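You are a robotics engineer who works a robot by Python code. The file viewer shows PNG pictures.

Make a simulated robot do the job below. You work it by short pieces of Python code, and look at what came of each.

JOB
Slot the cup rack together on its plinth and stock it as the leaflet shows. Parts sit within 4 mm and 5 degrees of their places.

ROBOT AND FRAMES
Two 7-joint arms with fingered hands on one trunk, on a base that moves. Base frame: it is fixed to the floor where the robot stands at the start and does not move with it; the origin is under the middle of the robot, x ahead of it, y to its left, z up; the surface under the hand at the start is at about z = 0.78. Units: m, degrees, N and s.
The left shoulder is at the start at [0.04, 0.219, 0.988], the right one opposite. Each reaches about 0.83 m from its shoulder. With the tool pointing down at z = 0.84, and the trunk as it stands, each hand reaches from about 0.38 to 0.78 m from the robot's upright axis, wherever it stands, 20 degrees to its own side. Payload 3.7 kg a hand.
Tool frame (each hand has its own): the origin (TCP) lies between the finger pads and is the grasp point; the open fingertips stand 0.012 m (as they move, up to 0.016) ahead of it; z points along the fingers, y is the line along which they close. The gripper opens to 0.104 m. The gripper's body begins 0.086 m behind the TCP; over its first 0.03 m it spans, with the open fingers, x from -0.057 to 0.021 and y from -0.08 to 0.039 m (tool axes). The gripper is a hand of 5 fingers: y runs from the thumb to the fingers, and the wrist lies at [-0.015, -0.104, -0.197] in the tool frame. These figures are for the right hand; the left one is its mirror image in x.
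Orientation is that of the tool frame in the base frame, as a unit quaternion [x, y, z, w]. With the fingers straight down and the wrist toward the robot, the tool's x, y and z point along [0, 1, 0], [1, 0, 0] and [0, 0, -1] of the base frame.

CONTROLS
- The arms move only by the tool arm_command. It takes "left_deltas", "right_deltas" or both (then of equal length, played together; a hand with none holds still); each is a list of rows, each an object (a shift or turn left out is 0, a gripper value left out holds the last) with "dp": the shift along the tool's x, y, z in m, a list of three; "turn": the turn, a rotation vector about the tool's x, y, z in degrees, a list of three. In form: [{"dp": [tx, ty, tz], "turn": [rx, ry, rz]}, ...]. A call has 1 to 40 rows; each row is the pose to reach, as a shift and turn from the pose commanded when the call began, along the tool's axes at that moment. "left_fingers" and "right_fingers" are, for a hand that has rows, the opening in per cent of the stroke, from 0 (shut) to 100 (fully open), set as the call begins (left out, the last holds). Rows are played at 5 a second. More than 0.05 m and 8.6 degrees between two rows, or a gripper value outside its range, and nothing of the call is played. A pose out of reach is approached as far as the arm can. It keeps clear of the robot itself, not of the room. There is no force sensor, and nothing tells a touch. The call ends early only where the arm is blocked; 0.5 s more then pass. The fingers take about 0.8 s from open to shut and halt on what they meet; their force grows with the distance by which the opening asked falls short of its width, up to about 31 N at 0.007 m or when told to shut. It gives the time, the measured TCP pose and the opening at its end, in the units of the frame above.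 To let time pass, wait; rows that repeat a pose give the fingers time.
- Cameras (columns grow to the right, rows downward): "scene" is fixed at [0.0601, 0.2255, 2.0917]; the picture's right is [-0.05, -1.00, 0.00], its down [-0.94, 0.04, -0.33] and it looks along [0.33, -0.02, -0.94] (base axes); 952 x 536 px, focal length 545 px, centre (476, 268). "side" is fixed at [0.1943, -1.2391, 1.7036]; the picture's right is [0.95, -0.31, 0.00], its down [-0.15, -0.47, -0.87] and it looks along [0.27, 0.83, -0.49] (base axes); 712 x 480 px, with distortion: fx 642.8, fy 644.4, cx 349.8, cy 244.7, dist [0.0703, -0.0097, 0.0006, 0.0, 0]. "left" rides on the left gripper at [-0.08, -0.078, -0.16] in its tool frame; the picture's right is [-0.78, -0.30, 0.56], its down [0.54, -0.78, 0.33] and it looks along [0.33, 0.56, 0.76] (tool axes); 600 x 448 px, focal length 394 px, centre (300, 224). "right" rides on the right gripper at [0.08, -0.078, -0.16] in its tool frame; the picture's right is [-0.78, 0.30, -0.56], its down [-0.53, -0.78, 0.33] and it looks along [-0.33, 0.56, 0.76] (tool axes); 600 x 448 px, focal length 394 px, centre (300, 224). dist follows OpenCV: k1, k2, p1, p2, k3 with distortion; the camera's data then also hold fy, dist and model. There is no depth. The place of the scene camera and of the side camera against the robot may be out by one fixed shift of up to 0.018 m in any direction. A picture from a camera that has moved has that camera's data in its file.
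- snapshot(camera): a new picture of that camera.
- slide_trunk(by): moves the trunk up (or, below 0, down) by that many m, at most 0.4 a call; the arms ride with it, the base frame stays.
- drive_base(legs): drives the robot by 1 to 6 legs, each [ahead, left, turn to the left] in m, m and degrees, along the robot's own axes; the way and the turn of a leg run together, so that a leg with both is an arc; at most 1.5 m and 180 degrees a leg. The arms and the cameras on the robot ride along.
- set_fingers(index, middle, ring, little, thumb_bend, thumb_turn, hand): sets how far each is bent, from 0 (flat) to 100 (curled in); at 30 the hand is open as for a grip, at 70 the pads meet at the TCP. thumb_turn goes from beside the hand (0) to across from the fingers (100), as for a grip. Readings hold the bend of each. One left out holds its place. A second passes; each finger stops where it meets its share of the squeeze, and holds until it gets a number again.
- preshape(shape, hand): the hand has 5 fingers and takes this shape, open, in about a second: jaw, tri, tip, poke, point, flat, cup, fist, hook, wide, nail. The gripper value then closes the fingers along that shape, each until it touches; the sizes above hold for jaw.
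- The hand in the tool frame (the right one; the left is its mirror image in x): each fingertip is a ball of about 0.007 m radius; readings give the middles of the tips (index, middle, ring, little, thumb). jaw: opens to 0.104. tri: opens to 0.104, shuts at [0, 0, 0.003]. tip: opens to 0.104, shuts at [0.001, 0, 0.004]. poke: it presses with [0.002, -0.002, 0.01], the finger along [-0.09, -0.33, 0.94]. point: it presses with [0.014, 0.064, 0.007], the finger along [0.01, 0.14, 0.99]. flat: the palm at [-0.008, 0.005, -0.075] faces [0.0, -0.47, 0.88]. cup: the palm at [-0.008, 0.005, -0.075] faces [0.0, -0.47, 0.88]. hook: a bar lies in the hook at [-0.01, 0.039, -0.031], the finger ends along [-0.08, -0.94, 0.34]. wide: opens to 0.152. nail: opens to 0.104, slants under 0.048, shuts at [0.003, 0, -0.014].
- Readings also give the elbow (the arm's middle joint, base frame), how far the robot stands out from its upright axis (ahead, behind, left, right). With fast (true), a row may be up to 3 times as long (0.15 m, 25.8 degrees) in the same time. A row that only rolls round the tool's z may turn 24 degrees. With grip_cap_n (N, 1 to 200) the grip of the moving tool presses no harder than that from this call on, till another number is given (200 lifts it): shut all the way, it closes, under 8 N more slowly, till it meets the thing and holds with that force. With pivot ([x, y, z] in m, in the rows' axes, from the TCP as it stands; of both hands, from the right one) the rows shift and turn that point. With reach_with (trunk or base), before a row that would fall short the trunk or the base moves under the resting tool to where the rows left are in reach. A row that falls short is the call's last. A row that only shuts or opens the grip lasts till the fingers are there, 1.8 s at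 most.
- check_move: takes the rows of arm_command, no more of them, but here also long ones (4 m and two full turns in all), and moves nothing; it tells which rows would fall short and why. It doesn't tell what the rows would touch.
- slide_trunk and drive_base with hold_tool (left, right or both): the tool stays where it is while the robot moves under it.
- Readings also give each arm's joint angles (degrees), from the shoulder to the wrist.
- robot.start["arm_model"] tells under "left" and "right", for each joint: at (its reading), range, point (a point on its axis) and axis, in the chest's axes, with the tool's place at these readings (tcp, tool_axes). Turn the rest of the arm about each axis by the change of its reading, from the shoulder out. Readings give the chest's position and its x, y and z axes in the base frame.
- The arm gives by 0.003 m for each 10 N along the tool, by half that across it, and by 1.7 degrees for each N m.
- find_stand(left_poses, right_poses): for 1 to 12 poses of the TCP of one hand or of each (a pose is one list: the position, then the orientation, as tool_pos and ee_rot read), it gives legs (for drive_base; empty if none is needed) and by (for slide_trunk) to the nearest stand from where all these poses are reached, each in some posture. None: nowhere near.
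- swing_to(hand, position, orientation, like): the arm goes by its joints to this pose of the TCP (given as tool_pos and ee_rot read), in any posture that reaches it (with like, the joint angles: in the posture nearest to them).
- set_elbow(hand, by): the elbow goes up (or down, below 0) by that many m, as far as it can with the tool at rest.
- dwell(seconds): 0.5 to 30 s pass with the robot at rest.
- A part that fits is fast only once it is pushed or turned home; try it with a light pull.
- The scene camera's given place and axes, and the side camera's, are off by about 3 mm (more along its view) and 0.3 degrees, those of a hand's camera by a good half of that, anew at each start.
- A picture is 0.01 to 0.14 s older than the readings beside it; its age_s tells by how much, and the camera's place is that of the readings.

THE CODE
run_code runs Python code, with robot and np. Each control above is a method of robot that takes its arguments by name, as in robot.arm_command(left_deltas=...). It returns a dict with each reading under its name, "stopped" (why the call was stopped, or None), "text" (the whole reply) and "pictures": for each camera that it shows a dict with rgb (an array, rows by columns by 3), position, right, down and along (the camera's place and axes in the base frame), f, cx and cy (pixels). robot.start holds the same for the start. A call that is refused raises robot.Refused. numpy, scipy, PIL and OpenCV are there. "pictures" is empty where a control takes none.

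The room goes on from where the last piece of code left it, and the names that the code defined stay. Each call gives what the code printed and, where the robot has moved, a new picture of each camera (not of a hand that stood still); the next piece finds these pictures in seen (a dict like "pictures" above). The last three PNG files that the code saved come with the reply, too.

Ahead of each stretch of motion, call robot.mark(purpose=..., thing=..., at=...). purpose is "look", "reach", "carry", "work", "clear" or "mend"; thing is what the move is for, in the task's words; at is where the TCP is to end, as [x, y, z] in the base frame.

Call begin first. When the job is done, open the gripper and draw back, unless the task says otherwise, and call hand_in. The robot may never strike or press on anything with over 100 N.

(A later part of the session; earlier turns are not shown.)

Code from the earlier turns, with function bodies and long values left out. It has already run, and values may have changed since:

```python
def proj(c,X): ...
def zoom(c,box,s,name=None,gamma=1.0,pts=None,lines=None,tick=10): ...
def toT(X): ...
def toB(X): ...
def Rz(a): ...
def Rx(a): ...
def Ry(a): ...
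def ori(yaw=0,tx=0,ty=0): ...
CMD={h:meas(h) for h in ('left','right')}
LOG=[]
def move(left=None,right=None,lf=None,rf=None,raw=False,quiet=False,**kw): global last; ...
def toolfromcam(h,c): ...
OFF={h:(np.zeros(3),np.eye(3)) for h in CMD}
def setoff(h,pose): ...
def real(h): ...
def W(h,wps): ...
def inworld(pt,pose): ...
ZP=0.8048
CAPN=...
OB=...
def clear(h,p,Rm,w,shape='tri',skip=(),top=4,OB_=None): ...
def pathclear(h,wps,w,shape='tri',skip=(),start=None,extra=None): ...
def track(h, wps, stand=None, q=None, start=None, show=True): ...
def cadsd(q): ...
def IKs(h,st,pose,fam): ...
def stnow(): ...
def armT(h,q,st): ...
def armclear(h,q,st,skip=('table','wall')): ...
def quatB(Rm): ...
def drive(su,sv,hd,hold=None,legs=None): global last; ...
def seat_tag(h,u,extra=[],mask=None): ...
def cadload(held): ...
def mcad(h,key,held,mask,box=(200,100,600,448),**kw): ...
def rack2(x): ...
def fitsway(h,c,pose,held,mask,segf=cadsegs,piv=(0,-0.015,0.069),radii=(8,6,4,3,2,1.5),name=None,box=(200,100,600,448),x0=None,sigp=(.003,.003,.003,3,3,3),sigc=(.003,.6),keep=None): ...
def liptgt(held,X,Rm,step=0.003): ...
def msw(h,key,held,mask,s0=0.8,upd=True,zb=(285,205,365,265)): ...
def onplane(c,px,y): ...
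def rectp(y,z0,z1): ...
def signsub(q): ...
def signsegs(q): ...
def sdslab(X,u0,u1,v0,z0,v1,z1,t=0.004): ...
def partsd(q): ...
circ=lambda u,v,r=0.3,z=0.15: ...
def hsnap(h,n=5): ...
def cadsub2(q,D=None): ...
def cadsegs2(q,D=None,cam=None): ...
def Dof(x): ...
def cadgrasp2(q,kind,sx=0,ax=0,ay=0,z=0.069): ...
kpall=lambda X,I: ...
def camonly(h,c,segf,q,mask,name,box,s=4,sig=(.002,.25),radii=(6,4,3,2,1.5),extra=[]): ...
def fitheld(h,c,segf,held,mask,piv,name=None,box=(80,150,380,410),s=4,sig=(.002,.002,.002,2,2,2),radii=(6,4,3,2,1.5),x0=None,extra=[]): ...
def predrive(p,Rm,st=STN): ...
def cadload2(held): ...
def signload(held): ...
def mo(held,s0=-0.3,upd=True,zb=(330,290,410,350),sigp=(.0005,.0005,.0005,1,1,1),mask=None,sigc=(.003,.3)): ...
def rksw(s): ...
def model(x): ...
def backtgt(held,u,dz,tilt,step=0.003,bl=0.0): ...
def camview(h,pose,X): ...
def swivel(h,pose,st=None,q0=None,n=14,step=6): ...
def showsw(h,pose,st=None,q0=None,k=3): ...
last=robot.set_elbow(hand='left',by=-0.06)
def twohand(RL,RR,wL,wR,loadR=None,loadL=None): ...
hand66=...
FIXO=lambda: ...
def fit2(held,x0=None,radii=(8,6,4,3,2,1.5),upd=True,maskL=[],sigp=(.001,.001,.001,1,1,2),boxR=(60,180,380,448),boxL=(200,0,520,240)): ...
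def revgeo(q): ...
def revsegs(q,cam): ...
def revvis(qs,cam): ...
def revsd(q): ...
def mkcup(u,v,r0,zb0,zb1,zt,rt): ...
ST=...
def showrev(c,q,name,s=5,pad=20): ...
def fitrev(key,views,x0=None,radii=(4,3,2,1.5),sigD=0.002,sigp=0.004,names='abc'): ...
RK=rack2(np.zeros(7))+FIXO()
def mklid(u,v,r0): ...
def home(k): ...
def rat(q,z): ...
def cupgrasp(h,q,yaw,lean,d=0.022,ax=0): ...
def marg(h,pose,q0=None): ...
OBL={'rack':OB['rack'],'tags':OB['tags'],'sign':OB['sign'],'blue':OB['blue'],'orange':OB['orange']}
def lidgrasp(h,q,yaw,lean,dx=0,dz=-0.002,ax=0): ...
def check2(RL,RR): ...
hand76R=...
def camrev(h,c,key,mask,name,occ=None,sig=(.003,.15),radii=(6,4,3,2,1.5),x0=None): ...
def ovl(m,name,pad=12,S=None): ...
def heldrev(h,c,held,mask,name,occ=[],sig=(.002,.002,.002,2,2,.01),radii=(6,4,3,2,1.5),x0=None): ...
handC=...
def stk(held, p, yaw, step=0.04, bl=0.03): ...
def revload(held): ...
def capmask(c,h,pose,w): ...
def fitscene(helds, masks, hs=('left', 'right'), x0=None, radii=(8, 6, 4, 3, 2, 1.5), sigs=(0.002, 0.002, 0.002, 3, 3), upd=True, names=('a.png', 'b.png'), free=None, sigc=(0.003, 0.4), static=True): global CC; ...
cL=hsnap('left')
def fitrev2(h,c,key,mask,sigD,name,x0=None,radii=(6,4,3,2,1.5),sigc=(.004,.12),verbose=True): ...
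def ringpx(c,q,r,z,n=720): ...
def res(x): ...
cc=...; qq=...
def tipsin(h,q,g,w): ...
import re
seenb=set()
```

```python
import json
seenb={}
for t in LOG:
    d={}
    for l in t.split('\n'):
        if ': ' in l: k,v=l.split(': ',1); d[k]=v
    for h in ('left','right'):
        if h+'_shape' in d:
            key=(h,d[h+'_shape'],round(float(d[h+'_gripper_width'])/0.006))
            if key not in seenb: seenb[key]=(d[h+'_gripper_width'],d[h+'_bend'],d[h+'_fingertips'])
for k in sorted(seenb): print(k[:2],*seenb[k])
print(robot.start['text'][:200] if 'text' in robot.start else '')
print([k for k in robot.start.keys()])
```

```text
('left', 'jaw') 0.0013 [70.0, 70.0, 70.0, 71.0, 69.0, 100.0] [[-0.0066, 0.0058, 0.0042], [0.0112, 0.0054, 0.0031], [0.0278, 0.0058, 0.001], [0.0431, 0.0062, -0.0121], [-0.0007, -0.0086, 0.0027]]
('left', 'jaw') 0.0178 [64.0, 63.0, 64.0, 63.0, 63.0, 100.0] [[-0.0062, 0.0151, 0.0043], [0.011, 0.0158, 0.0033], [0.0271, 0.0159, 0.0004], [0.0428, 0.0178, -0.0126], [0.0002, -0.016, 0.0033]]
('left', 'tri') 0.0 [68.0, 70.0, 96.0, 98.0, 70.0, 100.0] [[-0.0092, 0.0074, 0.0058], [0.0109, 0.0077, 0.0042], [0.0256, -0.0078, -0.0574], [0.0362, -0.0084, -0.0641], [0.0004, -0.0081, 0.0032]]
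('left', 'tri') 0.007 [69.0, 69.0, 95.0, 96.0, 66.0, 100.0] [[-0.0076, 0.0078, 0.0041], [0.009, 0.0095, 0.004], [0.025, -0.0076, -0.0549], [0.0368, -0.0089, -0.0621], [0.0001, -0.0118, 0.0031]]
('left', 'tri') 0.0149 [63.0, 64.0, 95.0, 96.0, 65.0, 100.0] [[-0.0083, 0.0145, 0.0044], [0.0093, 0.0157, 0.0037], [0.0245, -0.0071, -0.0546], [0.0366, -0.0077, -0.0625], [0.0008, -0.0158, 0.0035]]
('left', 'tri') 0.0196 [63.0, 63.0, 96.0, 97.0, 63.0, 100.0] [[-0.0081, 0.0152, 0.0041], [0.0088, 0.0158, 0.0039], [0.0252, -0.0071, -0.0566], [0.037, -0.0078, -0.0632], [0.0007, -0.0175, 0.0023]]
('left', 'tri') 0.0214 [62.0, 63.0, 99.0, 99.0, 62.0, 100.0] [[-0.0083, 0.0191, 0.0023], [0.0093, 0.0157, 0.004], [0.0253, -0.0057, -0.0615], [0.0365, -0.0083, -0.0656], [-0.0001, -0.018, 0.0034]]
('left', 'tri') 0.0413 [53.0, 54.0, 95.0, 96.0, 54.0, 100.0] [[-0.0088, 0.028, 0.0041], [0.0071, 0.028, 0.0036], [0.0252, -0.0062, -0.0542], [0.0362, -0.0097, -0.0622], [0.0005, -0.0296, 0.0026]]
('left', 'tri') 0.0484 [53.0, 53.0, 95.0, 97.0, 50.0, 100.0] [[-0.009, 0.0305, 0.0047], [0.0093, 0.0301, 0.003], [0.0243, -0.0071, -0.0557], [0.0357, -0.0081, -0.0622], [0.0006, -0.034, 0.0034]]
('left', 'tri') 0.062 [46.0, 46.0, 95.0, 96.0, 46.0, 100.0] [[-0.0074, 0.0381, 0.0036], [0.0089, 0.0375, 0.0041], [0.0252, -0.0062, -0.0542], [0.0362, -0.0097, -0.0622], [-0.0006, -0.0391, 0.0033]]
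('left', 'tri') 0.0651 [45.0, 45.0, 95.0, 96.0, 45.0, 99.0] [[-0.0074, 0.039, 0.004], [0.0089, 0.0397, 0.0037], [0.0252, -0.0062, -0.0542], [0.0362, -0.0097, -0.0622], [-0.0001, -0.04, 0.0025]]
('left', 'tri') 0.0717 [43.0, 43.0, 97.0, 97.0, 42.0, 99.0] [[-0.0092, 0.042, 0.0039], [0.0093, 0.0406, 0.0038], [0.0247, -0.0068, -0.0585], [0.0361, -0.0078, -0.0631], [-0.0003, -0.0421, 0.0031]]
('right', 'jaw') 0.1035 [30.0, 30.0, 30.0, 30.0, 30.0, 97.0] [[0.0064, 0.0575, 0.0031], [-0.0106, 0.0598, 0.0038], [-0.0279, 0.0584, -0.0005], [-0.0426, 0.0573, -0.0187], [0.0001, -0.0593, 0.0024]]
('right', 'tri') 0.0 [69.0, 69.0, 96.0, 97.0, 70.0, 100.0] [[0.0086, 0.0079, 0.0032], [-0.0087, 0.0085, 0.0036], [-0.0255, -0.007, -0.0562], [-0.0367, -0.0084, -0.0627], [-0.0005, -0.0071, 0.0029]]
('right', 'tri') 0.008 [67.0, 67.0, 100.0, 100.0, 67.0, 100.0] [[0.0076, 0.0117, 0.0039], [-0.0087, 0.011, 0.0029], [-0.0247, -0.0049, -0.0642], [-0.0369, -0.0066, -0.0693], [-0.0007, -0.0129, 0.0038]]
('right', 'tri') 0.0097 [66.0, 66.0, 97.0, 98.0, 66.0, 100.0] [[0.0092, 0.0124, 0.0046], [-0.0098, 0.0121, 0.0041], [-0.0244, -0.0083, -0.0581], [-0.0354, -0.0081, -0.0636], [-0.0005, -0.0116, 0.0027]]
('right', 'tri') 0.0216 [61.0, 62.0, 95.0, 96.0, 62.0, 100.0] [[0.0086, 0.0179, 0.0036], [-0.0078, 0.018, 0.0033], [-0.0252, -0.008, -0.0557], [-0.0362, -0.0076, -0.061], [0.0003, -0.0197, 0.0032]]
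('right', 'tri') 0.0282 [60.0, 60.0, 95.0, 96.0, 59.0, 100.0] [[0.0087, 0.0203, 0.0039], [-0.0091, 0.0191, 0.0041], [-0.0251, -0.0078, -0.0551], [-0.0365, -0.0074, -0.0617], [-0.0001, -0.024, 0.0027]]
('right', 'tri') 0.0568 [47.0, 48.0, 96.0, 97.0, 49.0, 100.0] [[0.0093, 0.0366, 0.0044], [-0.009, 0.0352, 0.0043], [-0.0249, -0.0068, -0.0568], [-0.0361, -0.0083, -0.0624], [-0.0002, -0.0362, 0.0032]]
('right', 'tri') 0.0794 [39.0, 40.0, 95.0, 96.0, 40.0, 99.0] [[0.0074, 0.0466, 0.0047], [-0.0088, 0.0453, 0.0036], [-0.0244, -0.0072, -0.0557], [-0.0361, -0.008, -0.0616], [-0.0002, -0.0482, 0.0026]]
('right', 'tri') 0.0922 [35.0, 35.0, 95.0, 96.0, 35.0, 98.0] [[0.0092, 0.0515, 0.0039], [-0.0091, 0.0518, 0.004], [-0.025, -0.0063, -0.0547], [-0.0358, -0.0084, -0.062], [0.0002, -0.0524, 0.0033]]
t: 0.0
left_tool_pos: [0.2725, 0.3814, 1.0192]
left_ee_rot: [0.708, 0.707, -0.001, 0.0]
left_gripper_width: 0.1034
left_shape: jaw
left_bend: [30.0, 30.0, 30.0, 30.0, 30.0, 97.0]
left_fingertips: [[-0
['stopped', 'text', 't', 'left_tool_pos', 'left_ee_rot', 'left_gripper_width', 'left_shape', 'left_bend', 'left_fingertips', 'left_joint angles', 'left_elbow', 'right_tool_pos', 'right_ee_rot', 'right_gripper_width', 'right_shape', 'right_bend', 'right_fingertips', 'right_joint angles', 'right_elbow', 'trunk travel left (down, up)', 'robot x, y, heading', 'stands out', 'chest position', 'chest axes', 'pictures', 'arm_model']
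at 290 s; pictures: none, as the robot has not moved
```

```python
def caps2(h,yf,yt,shape):
    wf=2*(yf-0.007); wt=2*(yt-0.008); C=[]; nm=[]
    def fing(n,x0,x1,dy):
        f=wf/0.104
        M=(x0,0.022+dy*0.3,-0.068); P=((x0*2+x1)/3,0.024+0.030*f+dy+0.00325,-0.033+0.003*f); D=((x0+2*x1)/3,yf+0.009*(1-f)+dy*0.8,-0.011); T=(x1,yf,0.004)
        C.extend([(M,P,0.009),(P,D,0.008),(D,T,0.0072)]); nm.extend([n+'1',n+'2',n+'3'])
    def curl(n,x0,x1,dz,dy=0):
        M=(x0,0.022+dy*0.3,-0.068+dz); P=(x0+0.001,0.016+dy,-0.026+dz*1.5); D=((x0+x1)/2,-0.006,-0.04+dz); T=(x1,-0.006,-0.06+dz)
        C.extend([(M,P,0.009),(P,D,0.008),(D,T,0.007)]); nm.extend([n+'1',n+'2',n+'3'])
    if shape=='tri': fing('i',0.013,0.009,0); fing('m',-0.009,-0.009,0.006)
    else: fing('i',0.013,0.002,0); curl('m',-0.009,-0.009,0.002,0.004)
    curl('r',-0.029,-0.0246,0); curl('l',-0.047,-0.037,-0.006)
    f=wt/0.104; B=(0.002,-0.034,-0.088); M=(0.001,-0.029-0.021*f,-0.05); I=(0,-0.018-0.043*f,-0.016); T=(0,-yt,0.003)
    C.extend([(B,M,0.017),(M,I,0.011),(I,T,0.008)]); nm+=['t1','t2','t3']
    for x in (0.008,-0.017,-0.043): C.append(((x,0.024,-0.074),(x*0.8-0.003,-0.04,-0.112),0.015)); nm.append('palm')
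    C.append(((-0.016,-0.045,-0.118),(-0.015,-0.104,-0.197),0.037)); C.append(((0.08,-0.078,-0.162),(0.085,-0.087,-0.174),0.02)); C.append(((0.07,-0.085,-0.18),(0,-0.08,-0.16),0.012)); nm+=['wrist','cam','camarm']
    t=np.linspace(0,1,7)[:,None]; P=np.concatenate([np.array(a)*(1-t)+np.array(b)*t for a,b,_ in C]); r=np.repeat([c[2] for c in C],7)
    if h=='left': P[:,0]*=-1
    return P,r,np.repeat(nm,7)
from scipy.ndimage import map_coordinates
gx=np.arange(-0.26,0.26,0.002); gy=np.arange(-0.2,0.16,0.002); gz=np.arange(0.85,1.1,0.002)
G=np.stack(np.meshgrid(gx,gy,gz,indexing='ij'),-1).reshape(-1,3); SD=np.full(len(G),1.0)
import time; t0=time.time()
for a in range(0,len(G),200000):
    for k,f in OBL.items(): SD[a:a+200000]=np.minimum(SD[a:a+200000],f(G[a:a+200000]))
SD=SD.reshape(len(gx),len(gy),len(gz)); print(time.time()-t0)
def sdL(X): return map_coordinates(SD,((X-[gx[0],gy[0],gz[0]])/0.002).T,order=1,mode='constant',cval=0.05)
def lg2(h,q,yaw,lean,ax,shape,yc=0,dz=-0.004,rd=None):
    Rm=Rz(yaw)@Ry(lean if h=='left' else -lean)@Rx(ax)@ori(0); rd=rd or q['D']['rd1']+0.001
    yf=yc+(np.sqrt((rd+0.007)**2-0.009**2) if shape=='tri' else rd+0.007); yt=rd+0.008-yc
    p=q['p']+[0,0,q['D']['zt']+dz]-Rm@[0,yc,0.0035]; return p,Rm,yf,yt
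def evalg(h,key,yaw,lean,ax,shape,yc=0,dz=-0.004,op=0.0025):
    q=home(key); p,Rm,yf,yt=lg2(h,q,yaw,lean,ax,shape,yc,dz); P,r,nm=caps2(h,yf+op,yt+op,shape); X=P@Rm.T+p
    d=np.min([sdL(X+[0,0,z])-r for z in (0,0.005,0.01,0.02,0.03,0.04)],0); i=d.argmin()
    T=np.array([[0.009,yf,0.004],[-0.009,yf,0.004],[0,-yt,0.003]] if shape=='tri' else [[0.002,yf,0.004],[0,-yt,0.003]])
    if h=='left': T[:,0]*=-1
    return round(d[i]*1000,1),str(nm[i]),np.round(((T@Rm.T+p)[:,2]-ZP-q['D']['zt'])*1000,1).tolist()
for shape,leans,ycs in (('tri',(-8,-4,0,4,8),(0,)),('tri',(-8,-4,0,4,8),(-0.014,-0.008,0.008,0.014)),('tip',(-20,-10,0,10,20,30,40),(0,))):
    out=[]
    for yaw in range(-70,160,5):
        for lean in leans:
            for yc in ycs:
                o_=max((evalg('right','grnlid',yaw,lean,ax,shape,yc),ax) for ax in (-1,0,1.5))
                out.append((o_[0][0],yaw,lean,yc,o_[1],o_[0][1:]))
    out.sort(reverse=True); print(shape,ycs)
    for o_ in out[:8]: print('  ',o_)
```

```text
159.32422542572021
tri (0,)
   (np.float64(-2.2), 135, 4, 0, -1, ('t1', [-5.8, -4.6, -2.8]))
   (np.float64(-2.8), 140, 8, 0, -1, ('t1', [-6.5, -3.9, -2.8]))
   (np.float64(-2.9), 130, 4, 0, -1, ('t1', [-5.8, -4.6, -2.8]))
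   (np.float64(-3.0), 130, 8, 0, -1, ('t1', [-6.5, -3.9, -2.8]))
   (np.float64(-3.6), 135, 8, 0, -1, ('t1', [-6.5, -3.9, -2.8]))
   (np.float64(-3.7), 125, 0, 0, -1, ('t2', [-5.2, -5.2, -2.8]))
   (np.float64(-4.5), 125, 4, 0, -1, ('t2', [-5.8, -4.6, -2.8]))
   (np.float64(-4.7), 140, 4, 0, -1, ('wrist', [-5.8, -4.6, -2.8]))
tri (-0.014, -0.008, 0.008, 0.014)
   (np.float64(1.6), 135, 4, -0.014, -1, ('t2', [-5.8, -4.6, -2.8]))
   (np.float64(1.5), 135, 8, -0.014, -1, ('t2', [-6.5, -3.9, -2.8]))
   (np.float64(0.7), 135, 8, -0.008, -1, ('t2', [-6.5, -3.9, -2.8]))
   (np.float64(0.7), 135, 4, -0.008, -1, ('t2', [-5.8, -4.6, -2.8]))
   (np.float64(-0.1), 130, 4, -0.014, -1, ('t2', [-5.8, -4.6, -2.8]))
   (np.float64(-0.3), 140, 8, -0.014, -1, ('t2', [-6.5, -3.9, -2.8]))
   (np.float64(-1.0), 130, 8, -0.014, -1, ('t2', [-6.5, -3.9, -2.8]))
   (np.float64(-1.1), 140, 8, -0.008, -1, ('t2', [-6.5, -3.9, -2.8]))
tip (0,)
   (np.float64(2.0), -50, -10, 0, 1.5, ('i1', [-3.1, -4.6]))
   (np.float64(1.8), -45, -20, 0, 1.5, ('i1', [-2.8, -4.6]))
   (np.float64(1.3), -60, 0, 0, 1.5, ('i1', [-3.4, -4.6]))
   (np.float64(0.6), -40, -20, 0, 1.5, ('i2', [-2.8, -4.6]))
   (np.float64(0.6), -55, -10, 0, 1.5, ('i1', [-3.1, -4.6]))
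   (np.float64(0.5), -65, 10, 0, 1.5, ('i2', [-3.8, -4.6]))
   (np.float64(0.0), -55, 0, 0, 1.5, ('i1', [-3.4, -4.6]))
   (np.float64(-0.3), 30, 10, 0, 1.5, ('i3', [-3.8, -4.6]))
at 290 s; pictures: none, as the robot has not moved
```

```python
tpL=toolfromcam('left',cL)
def toolpx(c,tp,P): return np.array(proj(c,toB(np.atleast_2d(P)@tp[1].T+tp[0])))
cp=tpL[1].T@(toT(cL['position'])-tpL[0]); print(cp)
def circ(P,r):
    d=P-cp; d/=np.linalg.norm(d); e1=np.cross(d,[1,0,0]); e1/=np.linalg.norm(e1); e2=np.cross(d,e1); a=np.linspace(0,2*np.pi,40)[:,None]
    return toolpx(cL,tpL,P+r*(np.cos(a)*e1+np.sin(a)*e2))
P,r,nm=caps2('left',0.042,0.0428,'tri')
L=[circ(P[i],r[i]) for i in range(len(P)) if nm[i][0] in 'ti' and i%7 in (0,3,6)]
zoom(cL,(140,130,400,440),4,'a.png',gamma=0.6,lines=L,tick=20)
zoom(cL,(140,130,400,440),4,'b.png',gamma=0.55,tick=20)
```

```text
[-0.08  -0.078 -0.16 ]
at 290 s; pictures: a.png, b.png
```

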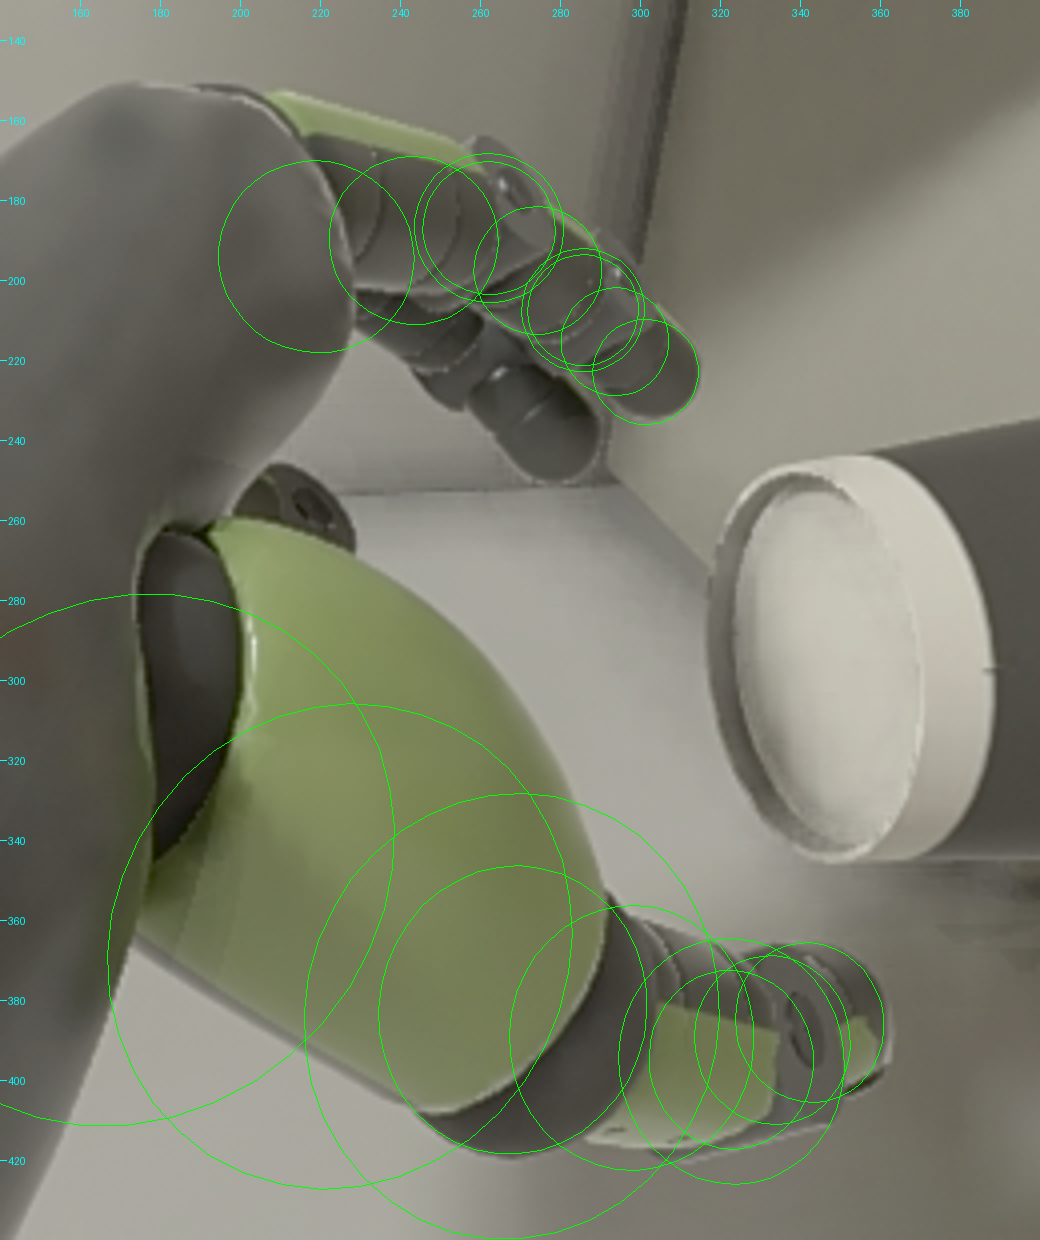

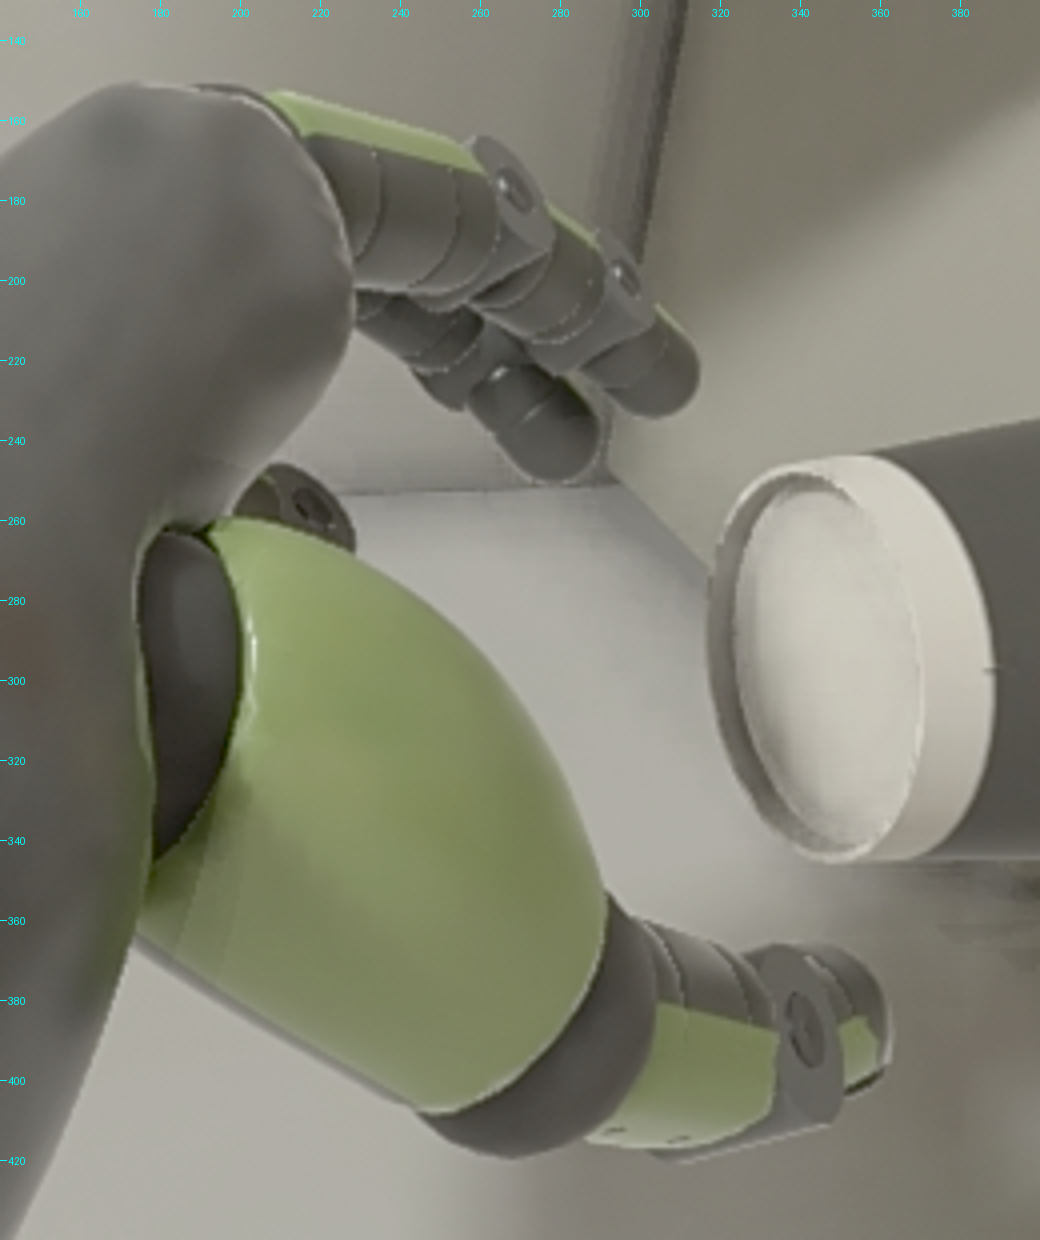

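```python
def caps2(h,yf,yt,shape='tri'):
    wf=2*(yf-0.007); wt=2*(yt-0.008); C=[]; nm=[]
    def fing(n,x0,x1,dy):
        f=wf/0.104
        M=(x0,0.026+dy*0.3,-0.068); P=((x0*2+x1)/3,0.024+0.030*f+dy+0.004,-0.033+0.003*f); D=((x0+2*x1)/3,yf+0.009*(1-f)+dy*0.8,-0.011); T=(x1,yf,0.004)
        C.extend([(M,P,0.009,0.009),(P,D,0.008,0.008),(D,T,0.0072,0.007)]); nm.extend([n+'1',n+'2',n+'3'])
    def curl(n,x0,x1,dz,dy=0):
        M=(x0,0.024+dy*0.3,-0.068+dz); P=(x0+0.001,0.016+dy,-0.026+dz*1.5); D=((x0+x1)/2,-0.006,-0.04+dz); T=(x1,-0.006,-0.06+dz)
        C.extend([(M,P,0.009,0.009),(P,D,0.008,0.008),(D,T,0.007,0.007)]); nm.extend([n+'1',n+'2',n+'3'])
    if shape=='tri': fing('i',0.013,0.009,0); fing('m',-0.009,-0.009,0.006)
    else: fing('i',0.013,0.002,0); curl('m',-0.009,-0.009,0.002,0.004)
    curl('r',-0.029,-0.0246,0); curl('l',-0.047,-0.037,-0.006)
    f=wt/0.104; B=(0.002,-0.027,-0.088); M=(0.001,-0.029-0.021*f,-0.05); I=(0,-0.0168-0.043*f,-0.016); T=(0,-yt,0.003)
    C.extend([(B,M,0.017,0.0125),(M,I,0.011,0.0098),(I,T,0.009,0.008)]); nm+=['t1','t2','t3']
    for x in (0.008,-0.017,-0.043): C.append(((x,0.024,-0.074),(x*0.8-0.003,-0.04,-0.112),0.015,0.015)); nm.append('palm')
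    C.append(((-0.016,-0.045,-0.118),(-0.015,-0.104,-0.197),0.037,0.037)); C.append(((0.08,-0.078,-0.162),(0.085,-0.087,-0.174),0.02,0.02)); C.append(((0.07,-0.085,-0.18),(0,-0.08,-0.16),0.012,0.012)); nm+=['wrist','cam','camarm']
    t=np.linspace(0,1,7)[:,None]; P=np.concatenate([np.array(c[0])*(1-t)+np.array(c[1])*t for c in C]); r=np.concatenate([np.linspace(c[2],c[3],7) for c in C])
    if h=='left': P[:,0]*=-1
    return P,r,np.repeat(nm,7)
def evalg(h,key,yaw,lean,ax,shape='tri',yc=0,dz=-0.004,op=0.002,z0=0,full=False):
    q=home(key); p,Rm,yf,yt=lg2(h,q,yaw,lean,ax,shape,yc,dz); P,r,nm=caps2(h,yf+op,yt+op,shape); X=P@Rm.T+p
    d=np.min([sdL(X+[0,0,z+z0])-r for z in (0,0.005,0.01,0.02,0.03,0.04)],0); i=d.argmin()
    T=np.array([[0.009,yf,0.004],[-0.009,yf,0.004],[0,-yt,0.003]] if shape=='tri' else [[0.002,yf,0.004],[0,-yt,0.003]])
    if h=='left': T[:,0]*=-1
    if full: return sorted([(round(float(d[nm==n].min())*1000,1),str(n)) for n in set(nm)])[:6]
    return round(float(d[i])*1000,1),str(nm[i]),np.round(((T@Rm.T+p)[:,2]-ZP-q['D']['zt'])*1000,1).tolist()
out=[]
for yaw in np.arange(120,146,2.5):
    for lean in (2,4,6,8,10,12):
        for ax in (-2,-1,0):
            e=evalg('right','grnlid',yaw,lean,ax); out.append((e[0],float(yaw),lean,ax,e[1:]))
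out.sort(reverse=True)
for o_ in out[:14]: print(o_)
print(evalg('right','grnlid',135,7,-1,full=True), evalg('right','grnlid',135,7,-1,full=True,z0=0.003))
```

```text
(2.0, 137.5, 8, -2, ('t2', [-7.2, -4.6, -2.0]))
(1.6, 137.5, 6, -2, ('t2', [-6.9, -5.0, -2.0]))
(1.3, 137.5, 8, -1, ('t1', [-6.5, -3.9, -2.8]))
(1.1, 140.0, 10, -2, ('t2', [-7.5, -4.3, -2.0]))
(1.0, 140.0, 12, -2, ('t2', [-7.7, -4.0, -2.1]))
(1.0, 137.5, 10, -2, ('t2', [-7.5, -4.3, -2.0]))
(1.0, 135.0, 8, -2, ('t2', [-7.2, -4.6, -2.0]))
(1.0, 135.0, 6, -1, ('l1', [-6.1, -4.3, -2.8]))
(0.9, 135.0, 6, -2, ('l1', [-6.9, -5.0, -2.0]))
(0.7, 140.0, 10, -1, ('t2', [-6.8, -3.6, -2.8]))
(0.7, 137.5, 6, -1, ('wrist', [-6.1, -4.3, -2.8]))
(0.6, 140.0, 8, -2, ('t2', [-7.2, -4.6, -2.0]))
(0.6, 137.5, 10, -1, ('t2', [-6.8, -3.6, -2.8]))
(0.6, 135.0, 6, 0, ('t1', [-5.4, -3.6, -3.5]))
[(1.0, 't2'), (1.4, 't1'), (2.0, 'l1'), (3.0, 'l2'), (3.0, 't3'), (4.4, 'wrist')] [(1.1, 't2'), (2.7, 't1'), (3.0, 't3'), (3.3, 'l1'), (4.3, 'l2'), (4.8, 'wrist')]
at 290 s; pictures: none, as the robot has not moved
```

```python
HOME0=home
def home(k,off=None):
    q=HOME0(k); q['p']=q['p']+LOFF.get(k,np.zeros(3)); return q
LOFF={'grnlid':np.array([-0.0005,0.0015,0])}
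for yc in (0,-0.006,-0.012,-0.016):
    out=[]
    for yaw in np.arange(122.5,146,2.5):
        for lean in (4,6,8,10,12):
            for ax in (-2,-1):
                e=evalg('right','grnlid',yaw,lean,ax,yc=yc); out.append((e[0],float(yaw),lean,ax,e[1:]))
    out.sort(reverse=True); print(yc,out[0],out[1]); print('   ',evalg('right','grnlid',*out[0][1:4],yc=yc,full=True))
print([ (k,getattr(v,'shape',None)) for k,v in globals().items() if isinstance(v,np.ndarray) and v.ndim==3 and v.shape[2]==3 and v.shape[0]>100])
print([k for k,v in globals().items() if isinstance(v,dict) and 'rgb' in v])
import os; print(sorted(os.listdir('.')))
```

```text
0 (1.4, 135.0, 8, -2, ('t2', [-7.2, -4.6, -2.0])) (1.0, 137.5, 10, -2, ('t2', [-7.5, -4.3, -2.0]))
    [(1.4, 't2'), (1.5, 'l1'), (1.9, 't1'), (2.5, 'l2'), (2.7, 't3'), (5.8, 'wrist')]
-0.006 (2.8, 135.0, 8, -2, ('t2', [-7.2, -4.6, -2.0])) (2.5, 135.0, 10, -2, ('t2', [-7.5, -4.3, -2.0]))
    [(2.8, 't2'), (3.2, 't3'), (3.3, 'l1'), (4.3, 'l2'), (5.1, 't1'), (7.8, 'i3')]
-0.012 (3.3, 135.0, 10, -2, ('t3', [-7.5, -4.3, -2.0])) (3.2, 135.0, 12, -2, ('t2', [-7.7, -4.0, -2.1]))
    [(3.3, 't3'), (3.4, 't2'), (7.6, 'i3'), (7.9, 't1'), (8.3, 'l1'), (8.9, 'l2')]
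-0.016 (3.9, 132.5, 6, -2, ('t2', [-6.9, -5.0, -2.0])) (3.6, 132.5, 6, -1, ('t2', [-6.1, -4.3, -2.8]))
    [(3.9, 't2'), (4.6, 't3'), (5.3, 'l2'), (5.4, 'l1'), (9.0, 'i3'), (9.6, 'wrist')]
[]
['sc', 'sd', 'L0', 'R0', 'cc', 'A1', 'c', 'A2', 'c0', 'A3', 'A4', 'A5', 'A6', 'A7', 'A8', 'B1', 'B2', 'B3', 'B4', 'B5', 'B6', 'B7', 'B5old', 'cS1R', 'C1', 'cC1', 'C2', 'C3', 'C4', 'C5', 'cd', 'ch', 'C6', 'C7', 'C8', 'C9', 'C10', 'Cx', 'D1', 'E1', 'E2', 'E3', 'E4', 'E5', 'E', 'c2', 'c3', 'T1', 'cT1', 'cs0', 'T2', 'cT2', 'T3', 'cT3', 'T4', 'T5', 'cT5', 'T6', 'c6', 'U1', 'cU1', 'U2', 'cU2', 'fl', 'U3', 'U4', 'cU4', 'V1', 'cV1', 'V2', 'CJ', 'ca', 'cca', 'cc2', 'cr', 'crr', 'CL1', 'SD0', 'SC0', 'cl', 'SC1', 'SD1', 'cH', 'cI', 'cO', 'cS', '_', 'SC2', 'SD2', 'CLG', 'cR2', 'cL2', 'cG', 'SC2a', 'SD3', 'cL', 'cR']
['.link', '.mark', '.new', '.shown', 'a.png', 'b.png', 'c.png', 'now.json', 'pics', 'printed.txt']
at 290 s; pictures: none, as the robot has not moved
```

```python
OFF['left']=(OFF['left'][0]+[0,0,-0.001],OFF['left'][1])
gY=cupgrasp('left',ST['yelcup'],-30,32); gG=lg2('right',ST['grnlid'],115,8,-1.5,'tri')[:2]
wl=[(gY[0],gY[1],0.015,0)]; wr=[(gG[0],gG[1],0.015,0)]
pathclear('left',wl,0.07); pathclear('right',wr,0.092)
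robot.mark(purpose='reach',thing='yellow cup stack (left hand), green lid stack (right hand)',at=[float(a) for a in toB(gY[0])])
move(left=W('left',wl),right=W('right',wr))
cL=hsnap('left'); cR=hsnap('right')
HYC,_=camrev('left',cL,'yelcup',hand66,'a.png',radii=(4,3,2,1.5))
HGL,_=camrev('right',cR,'grnlid',hand76R,'b.png',radii=(4,3,2,1.5))
for h,g in (('left',gY),('right',gG)): print(h,np.round(real(h)[1].T@(g[0]-real(h)[0])*1000,1))
```

```text
3 rows [(6.6, 'yelcup', 'i3', 2), (67.0, 'wall', 't3', 2), (76.8, 'ledge', 'i3', 2), (78.9, 'blue', 'cam', 2), (95.2, 'redcup', 'cam', 2), (99.9, 'rack', 'cam', 2)]
3 rows [(7.2, 'grnlid', 'i3', 2), (67.3, 'table', 'i3', 2), (103.3, 'disc', 't3', 2), (113.9, 'yellid', 't3', 2), (187.4, 'orange', 'm1', 0), (199.3, 'cone', 't2', 2)]
rows 3
t 290.9 stopped None
left p [-0.3056  0.2358  0.9453] err mm [-2.5 -0.6  0.2] deg [ 0.06 -0.05  0.12] w 0.0709 bend [43.0, 43.0, 95.0, 96.0, 43.0, 99.0] q [ 63.  21. -35.  39.  42. -47. -49.] elb [-0.23 -0.2   1.12]
right p [0.4507 0.02   0.8651] err mm [-0.7 -0.3  1. ] deg [-0.17 -0.37 -0.14] w 0.0922 bend [35.0, 35.0, 95.0, 96.0, 35.0, 98.0] q [  58.   72.  -80.   82.  122.  -68. -110.] elb [ 0.63 -0.21  1.18]
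n,med [(370, 0.15)]
left yelcup [1.  0.8 0.9] [-0.08 -0.    0.  ] [0.4 0.3 0.1]
off left [-1.6 -0.1  3.2] [-0.09 -0.04  0.3 ]
n,med [(404, 0.17)]
right grnlid [-0.7  0.2  1.1] [-0.06 -0.21 -0.03] [0.3 0.3 0.2]
off right [-1.8  0.5 -2.8] [-0.14 -0.42  0.2 ]
left [ 0.1 -1.1  0.9]
right [ 0.3 -0.1  0.6]
at 291 s; pictures: scene, right, left, side, a.png, b.png
```

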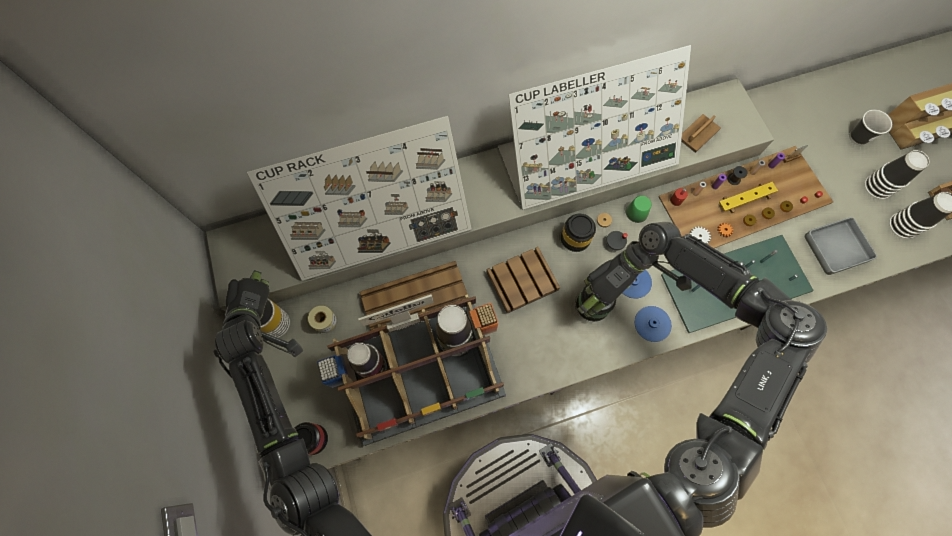

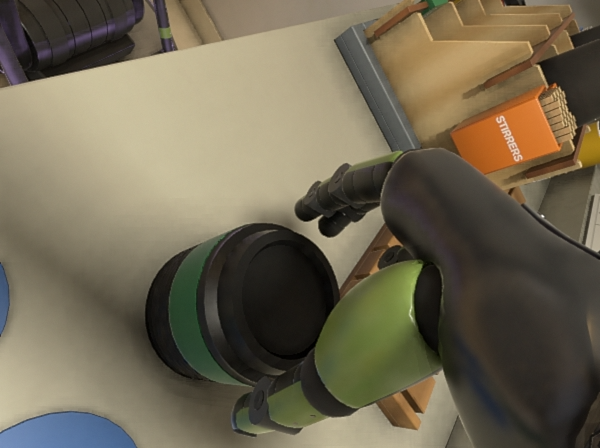

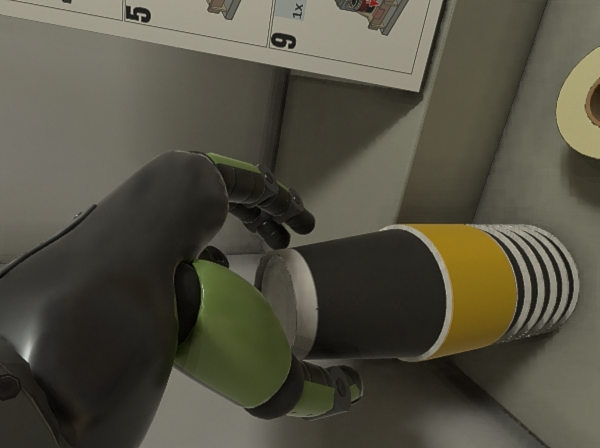

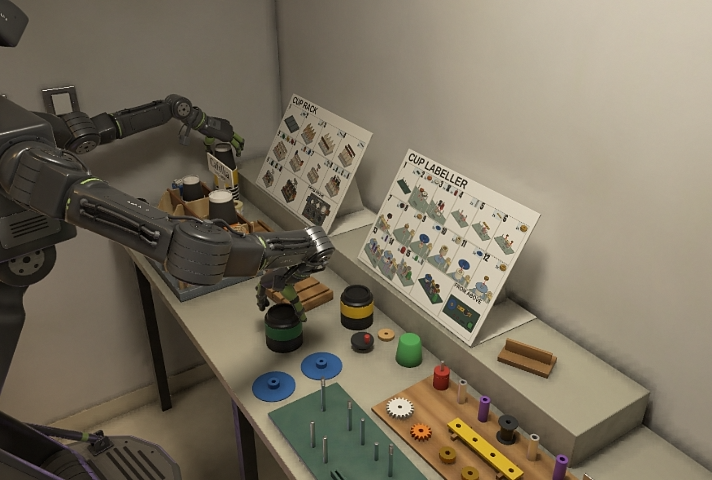

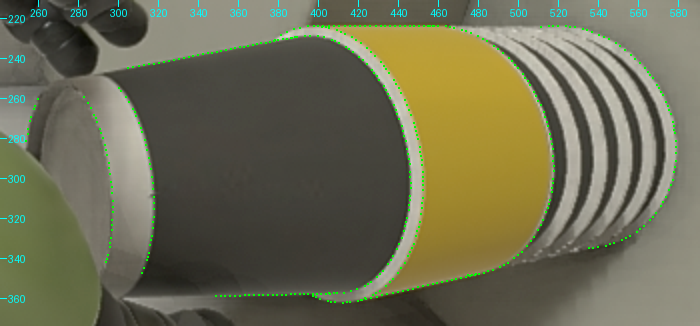

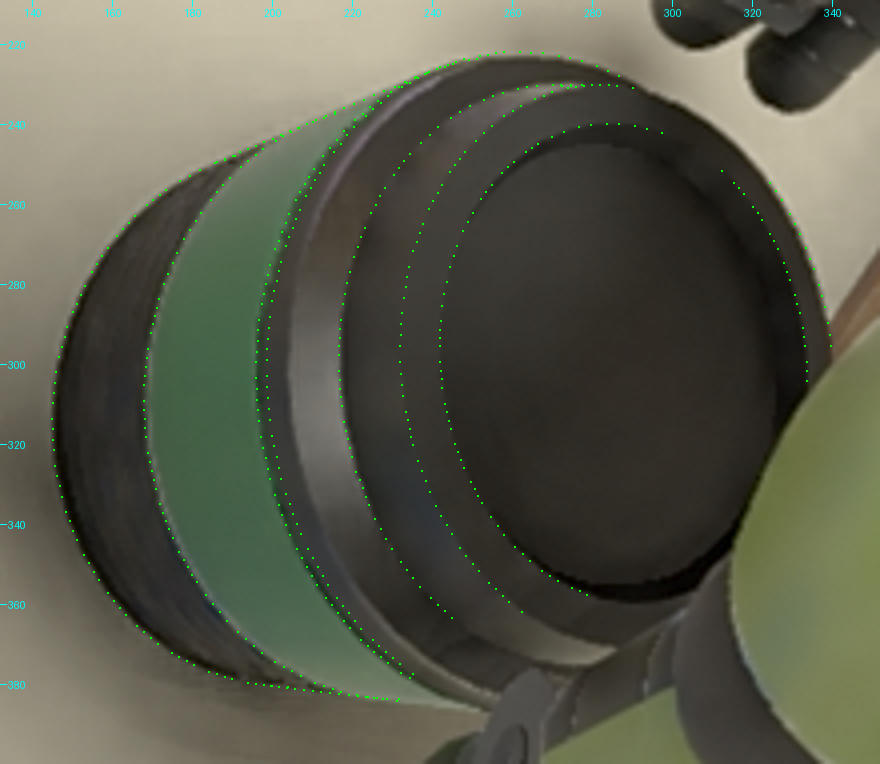

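```python
robot.mark(purpose='reach',thing='yellow cup stack (left hand), green lid stack (right hand)',at=[float(a) for a in toB(gY[0])])
move(left=[CMD['left']],right=[CMD['right']],lf=0,rf=0,raw=True,grip_cap_n=10)
print(last['left_fingertips'],last['right_fingertips'])
cL1=hsnap('left'); cR1=hsnap('right')
HYC1,_=heldrev('left',cL1,HYC,handC,'a.png',radii=(4,3,2,1.5))
HGL1,_=heldrev('right',cR1,HGL,hand76R,'b.png',radii=(4,3,2,1.5))
def tipgap(h,held):
    T=np.array(last[h+'_fingertips'])[[0,1,4]]; Y=(T-held['p'])@held['R']; return np.round(np.c_[np.hypot(Y[:,0],Y[:,1]),Y[:,2]-held['D']['zt'],revsd(held)(T)]*1000,1).tolist()
print(tipgap('left',HYC1),tipgap('right',HGL1))
```

```text
rows 1
t 292.6 stopped None
left p [-0.3058  0.2358  0.9455] err mm [-2.7 -0.6  0.4] deg [ 0.07 -0.08  0.2 ] w 0.0499 bend [50.0, 52.0, 98.0, 100.0, 51.0, 100.0] q [ 63.  21. -35.  39.  43. -47. -49.] elb [-0.23 -0.2   1.12]
right p [0.4509 0.0203 0.865 ] err mm [-0.4  0.1  0.9] deg [-0.17 -0.37 -0.14] w 0.0665 bend [45.0, 46.0, 96.0, 97.0, 44.0, 99.0] q [  58.   72.  -80.   82.  122.  -68. -110.] elb [ 0.63 -0.21  1.18]
[[-0.0091, 0.0348, 0.0033], [0.0093, 0.0314, 0.0041], [0.0251, -0.0063, -0.0593], [0.0369, -0.008, -0.0673], [0.0004, -0.0326, 0.0036]] [[0.0092, 0.0403, 0.0037], [-0.009, 0.0382, 0.004], [-0.025, -0.0053, -0.0573], [-0.0365, -0.0081, -0.064], [0.0003, -0.0417, 0.0032]]
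n,med [(346, 0.37)]
left slip [ 1.7  3.  -0.4] [-0.54  0.34 -0.  ] bottom [-0.3066  0.238   0.7792] axis [0.34 0.54]
n,med [(400, 0.18)]
right slip [2.9 1.3 0.2] [0.02 0.08 0.  ] bottom [0.4524 0.0224 0.7797] axis [ 0.08 -0.02]
[[33.5, -25.3, 5.1], [30.0, -16.3, 2.8], [35.0, -21.2, 7.1]] [[44.4, -6.2, 8.3], [42.5, -4.0, 7.7], [38.4, -2.1, 4.1]]
at 293 s; pictures: scene, right, left, side, a.png, b.png
```

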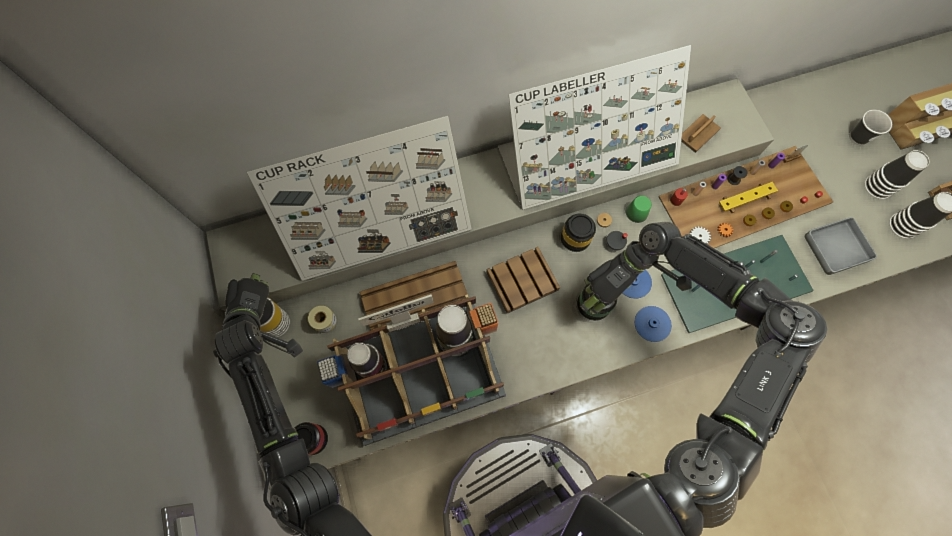

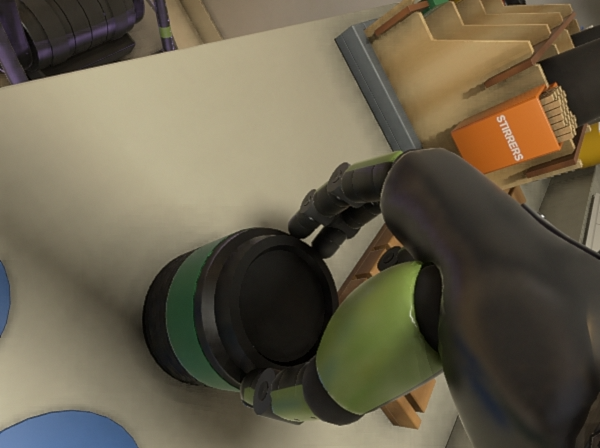

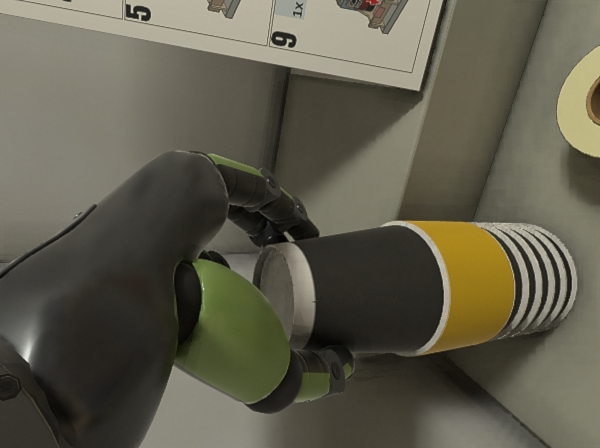

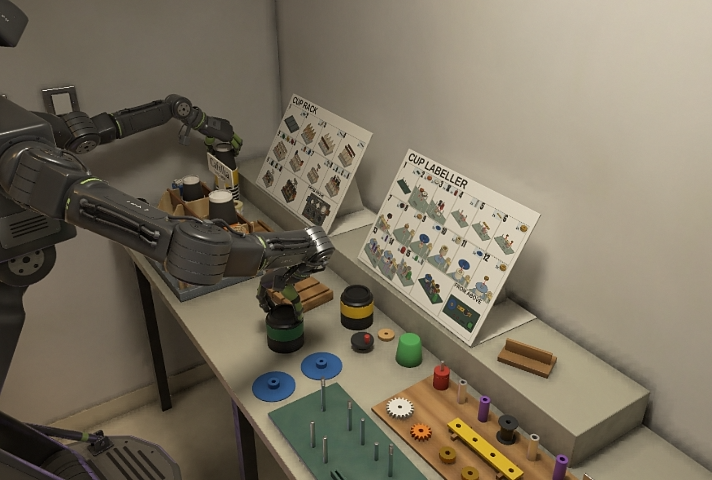

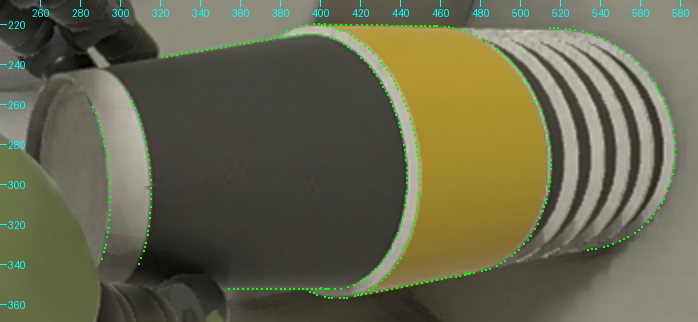

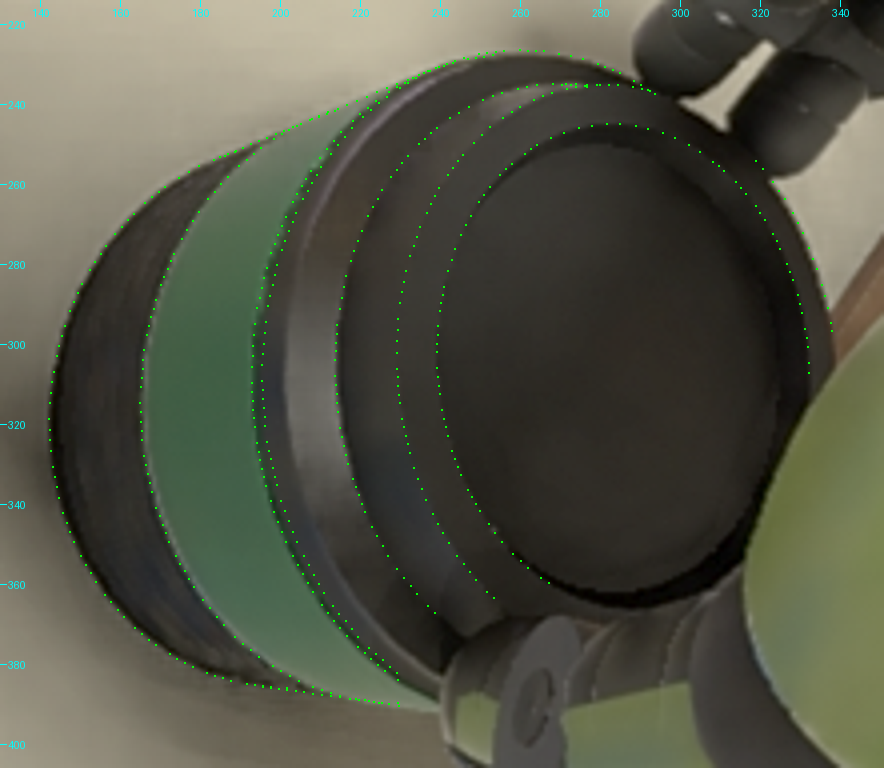

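```python
def showhand(h,c,name,box,dy=0):
    tp=toolfromcam(h,c); cp=tp[1].T@(toT(c['position'])-tp[0]); L=[]
    for P,r in zip(np.array(last[h+'_fingertips'])[[0,1,4]],(0.007,0.007,0.008)):
        P=P+[0,dy,0]; d=P-cp; d/=np.linalg.norm(d); e1=np.cross(d,[1,0,0]); e1/=np.linalg.norm(e1); e2=np.cross(d,e1); a=np.linspace(0,2*np.pi,40)[:,None]
        L.append(toolpx(c,tp,P+r*(np.cos(a)*e1+np.sin(a)*e2)))
    zoom(c,box,4,name,gamma=0.5,lines=L,tick=20)
showhand('right',cR1,'a.png',(200,170,400,430)); showhand('left',cL1,'b.png',(200,170,400,430))
up=np.array([0,0,1.])
HYC=HYC1; HGL=HGL1
b0=inworld(HYC,real('left'))['p']
wl=[stk(HYC,b0+[0.003,-0.008,0.05],-30,0.025,0.02),stk(HYC,[-0.25,0.13,0.975],-42,0.04,0.05),stk(HYC,[-0.15,0.02,1.0],-65,0.04,0.05),stk(HYC,[-0.03,0.02,1.0],-95,0.035,0.03),stk(HYC,[0,0.04,0.975],-100,0.025,0.015),stk(HYC,[0,0.042,0.945],-100,0.02,0)]
pathclear('left',wl,0.05,skip=('yelcup',),extra=revload(HYC)); track('left',wl)
wl2=[stk(HYC,b0+[0.003,-0.008,0.05],-30,0.025,0.02),stk(HYC,[-0.275,0.08,0.92],-42,0.04,0.05),stk(HYC,[-0.22,-0.03,0.96],-60,0.04,0.05),stk(HYC,[-0.05,-0.04,0.96],-90,0.04,0.05),stk(HYC,[0,0.02,0.955],-100,0.025,0.02),stk(HYC,[0,0.042,0.943],-100,0.02,0)]
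pathclear('left',wl2,0.05,skip=('yelcup',),extra=revload(HYC)); track('left',wl2)
```

```text
18 rows [(1.9, 'load-ledge', '', 0), (7.8, 'load-table', '', 0), (11.9, 'load-sign', '', 17), (13.9, 'load-rack', '', 17), (20.6, 'load-redcup', '', 10), (27.5, 'load-grncup', '', 17)]
left q [ 59.  26. -33. 101.  81. -87. -65.] err 0.0 margin 23 elbow [-0.25 -0.22  1.1 ] min u -0.32 min z 1.1
19 rows [(1.9, 'load-ledge', '', 0), (7.8, 'load-table', '', 0), (10.5, 'load-blue', '', 9), (10.5, 'load-sign', '', 18), (11.9, 'load-rack', '', 18), (23.4, 'load-redcup', '', 12)]
left q [ 60.  28. -36. 101.  83. -85. -65.] err 0.0 margin 21 elbow [-0.26 -0.22  1.11] min u -0.364 min z 1.104
at 293 s; pictures: a.png, b.png
```

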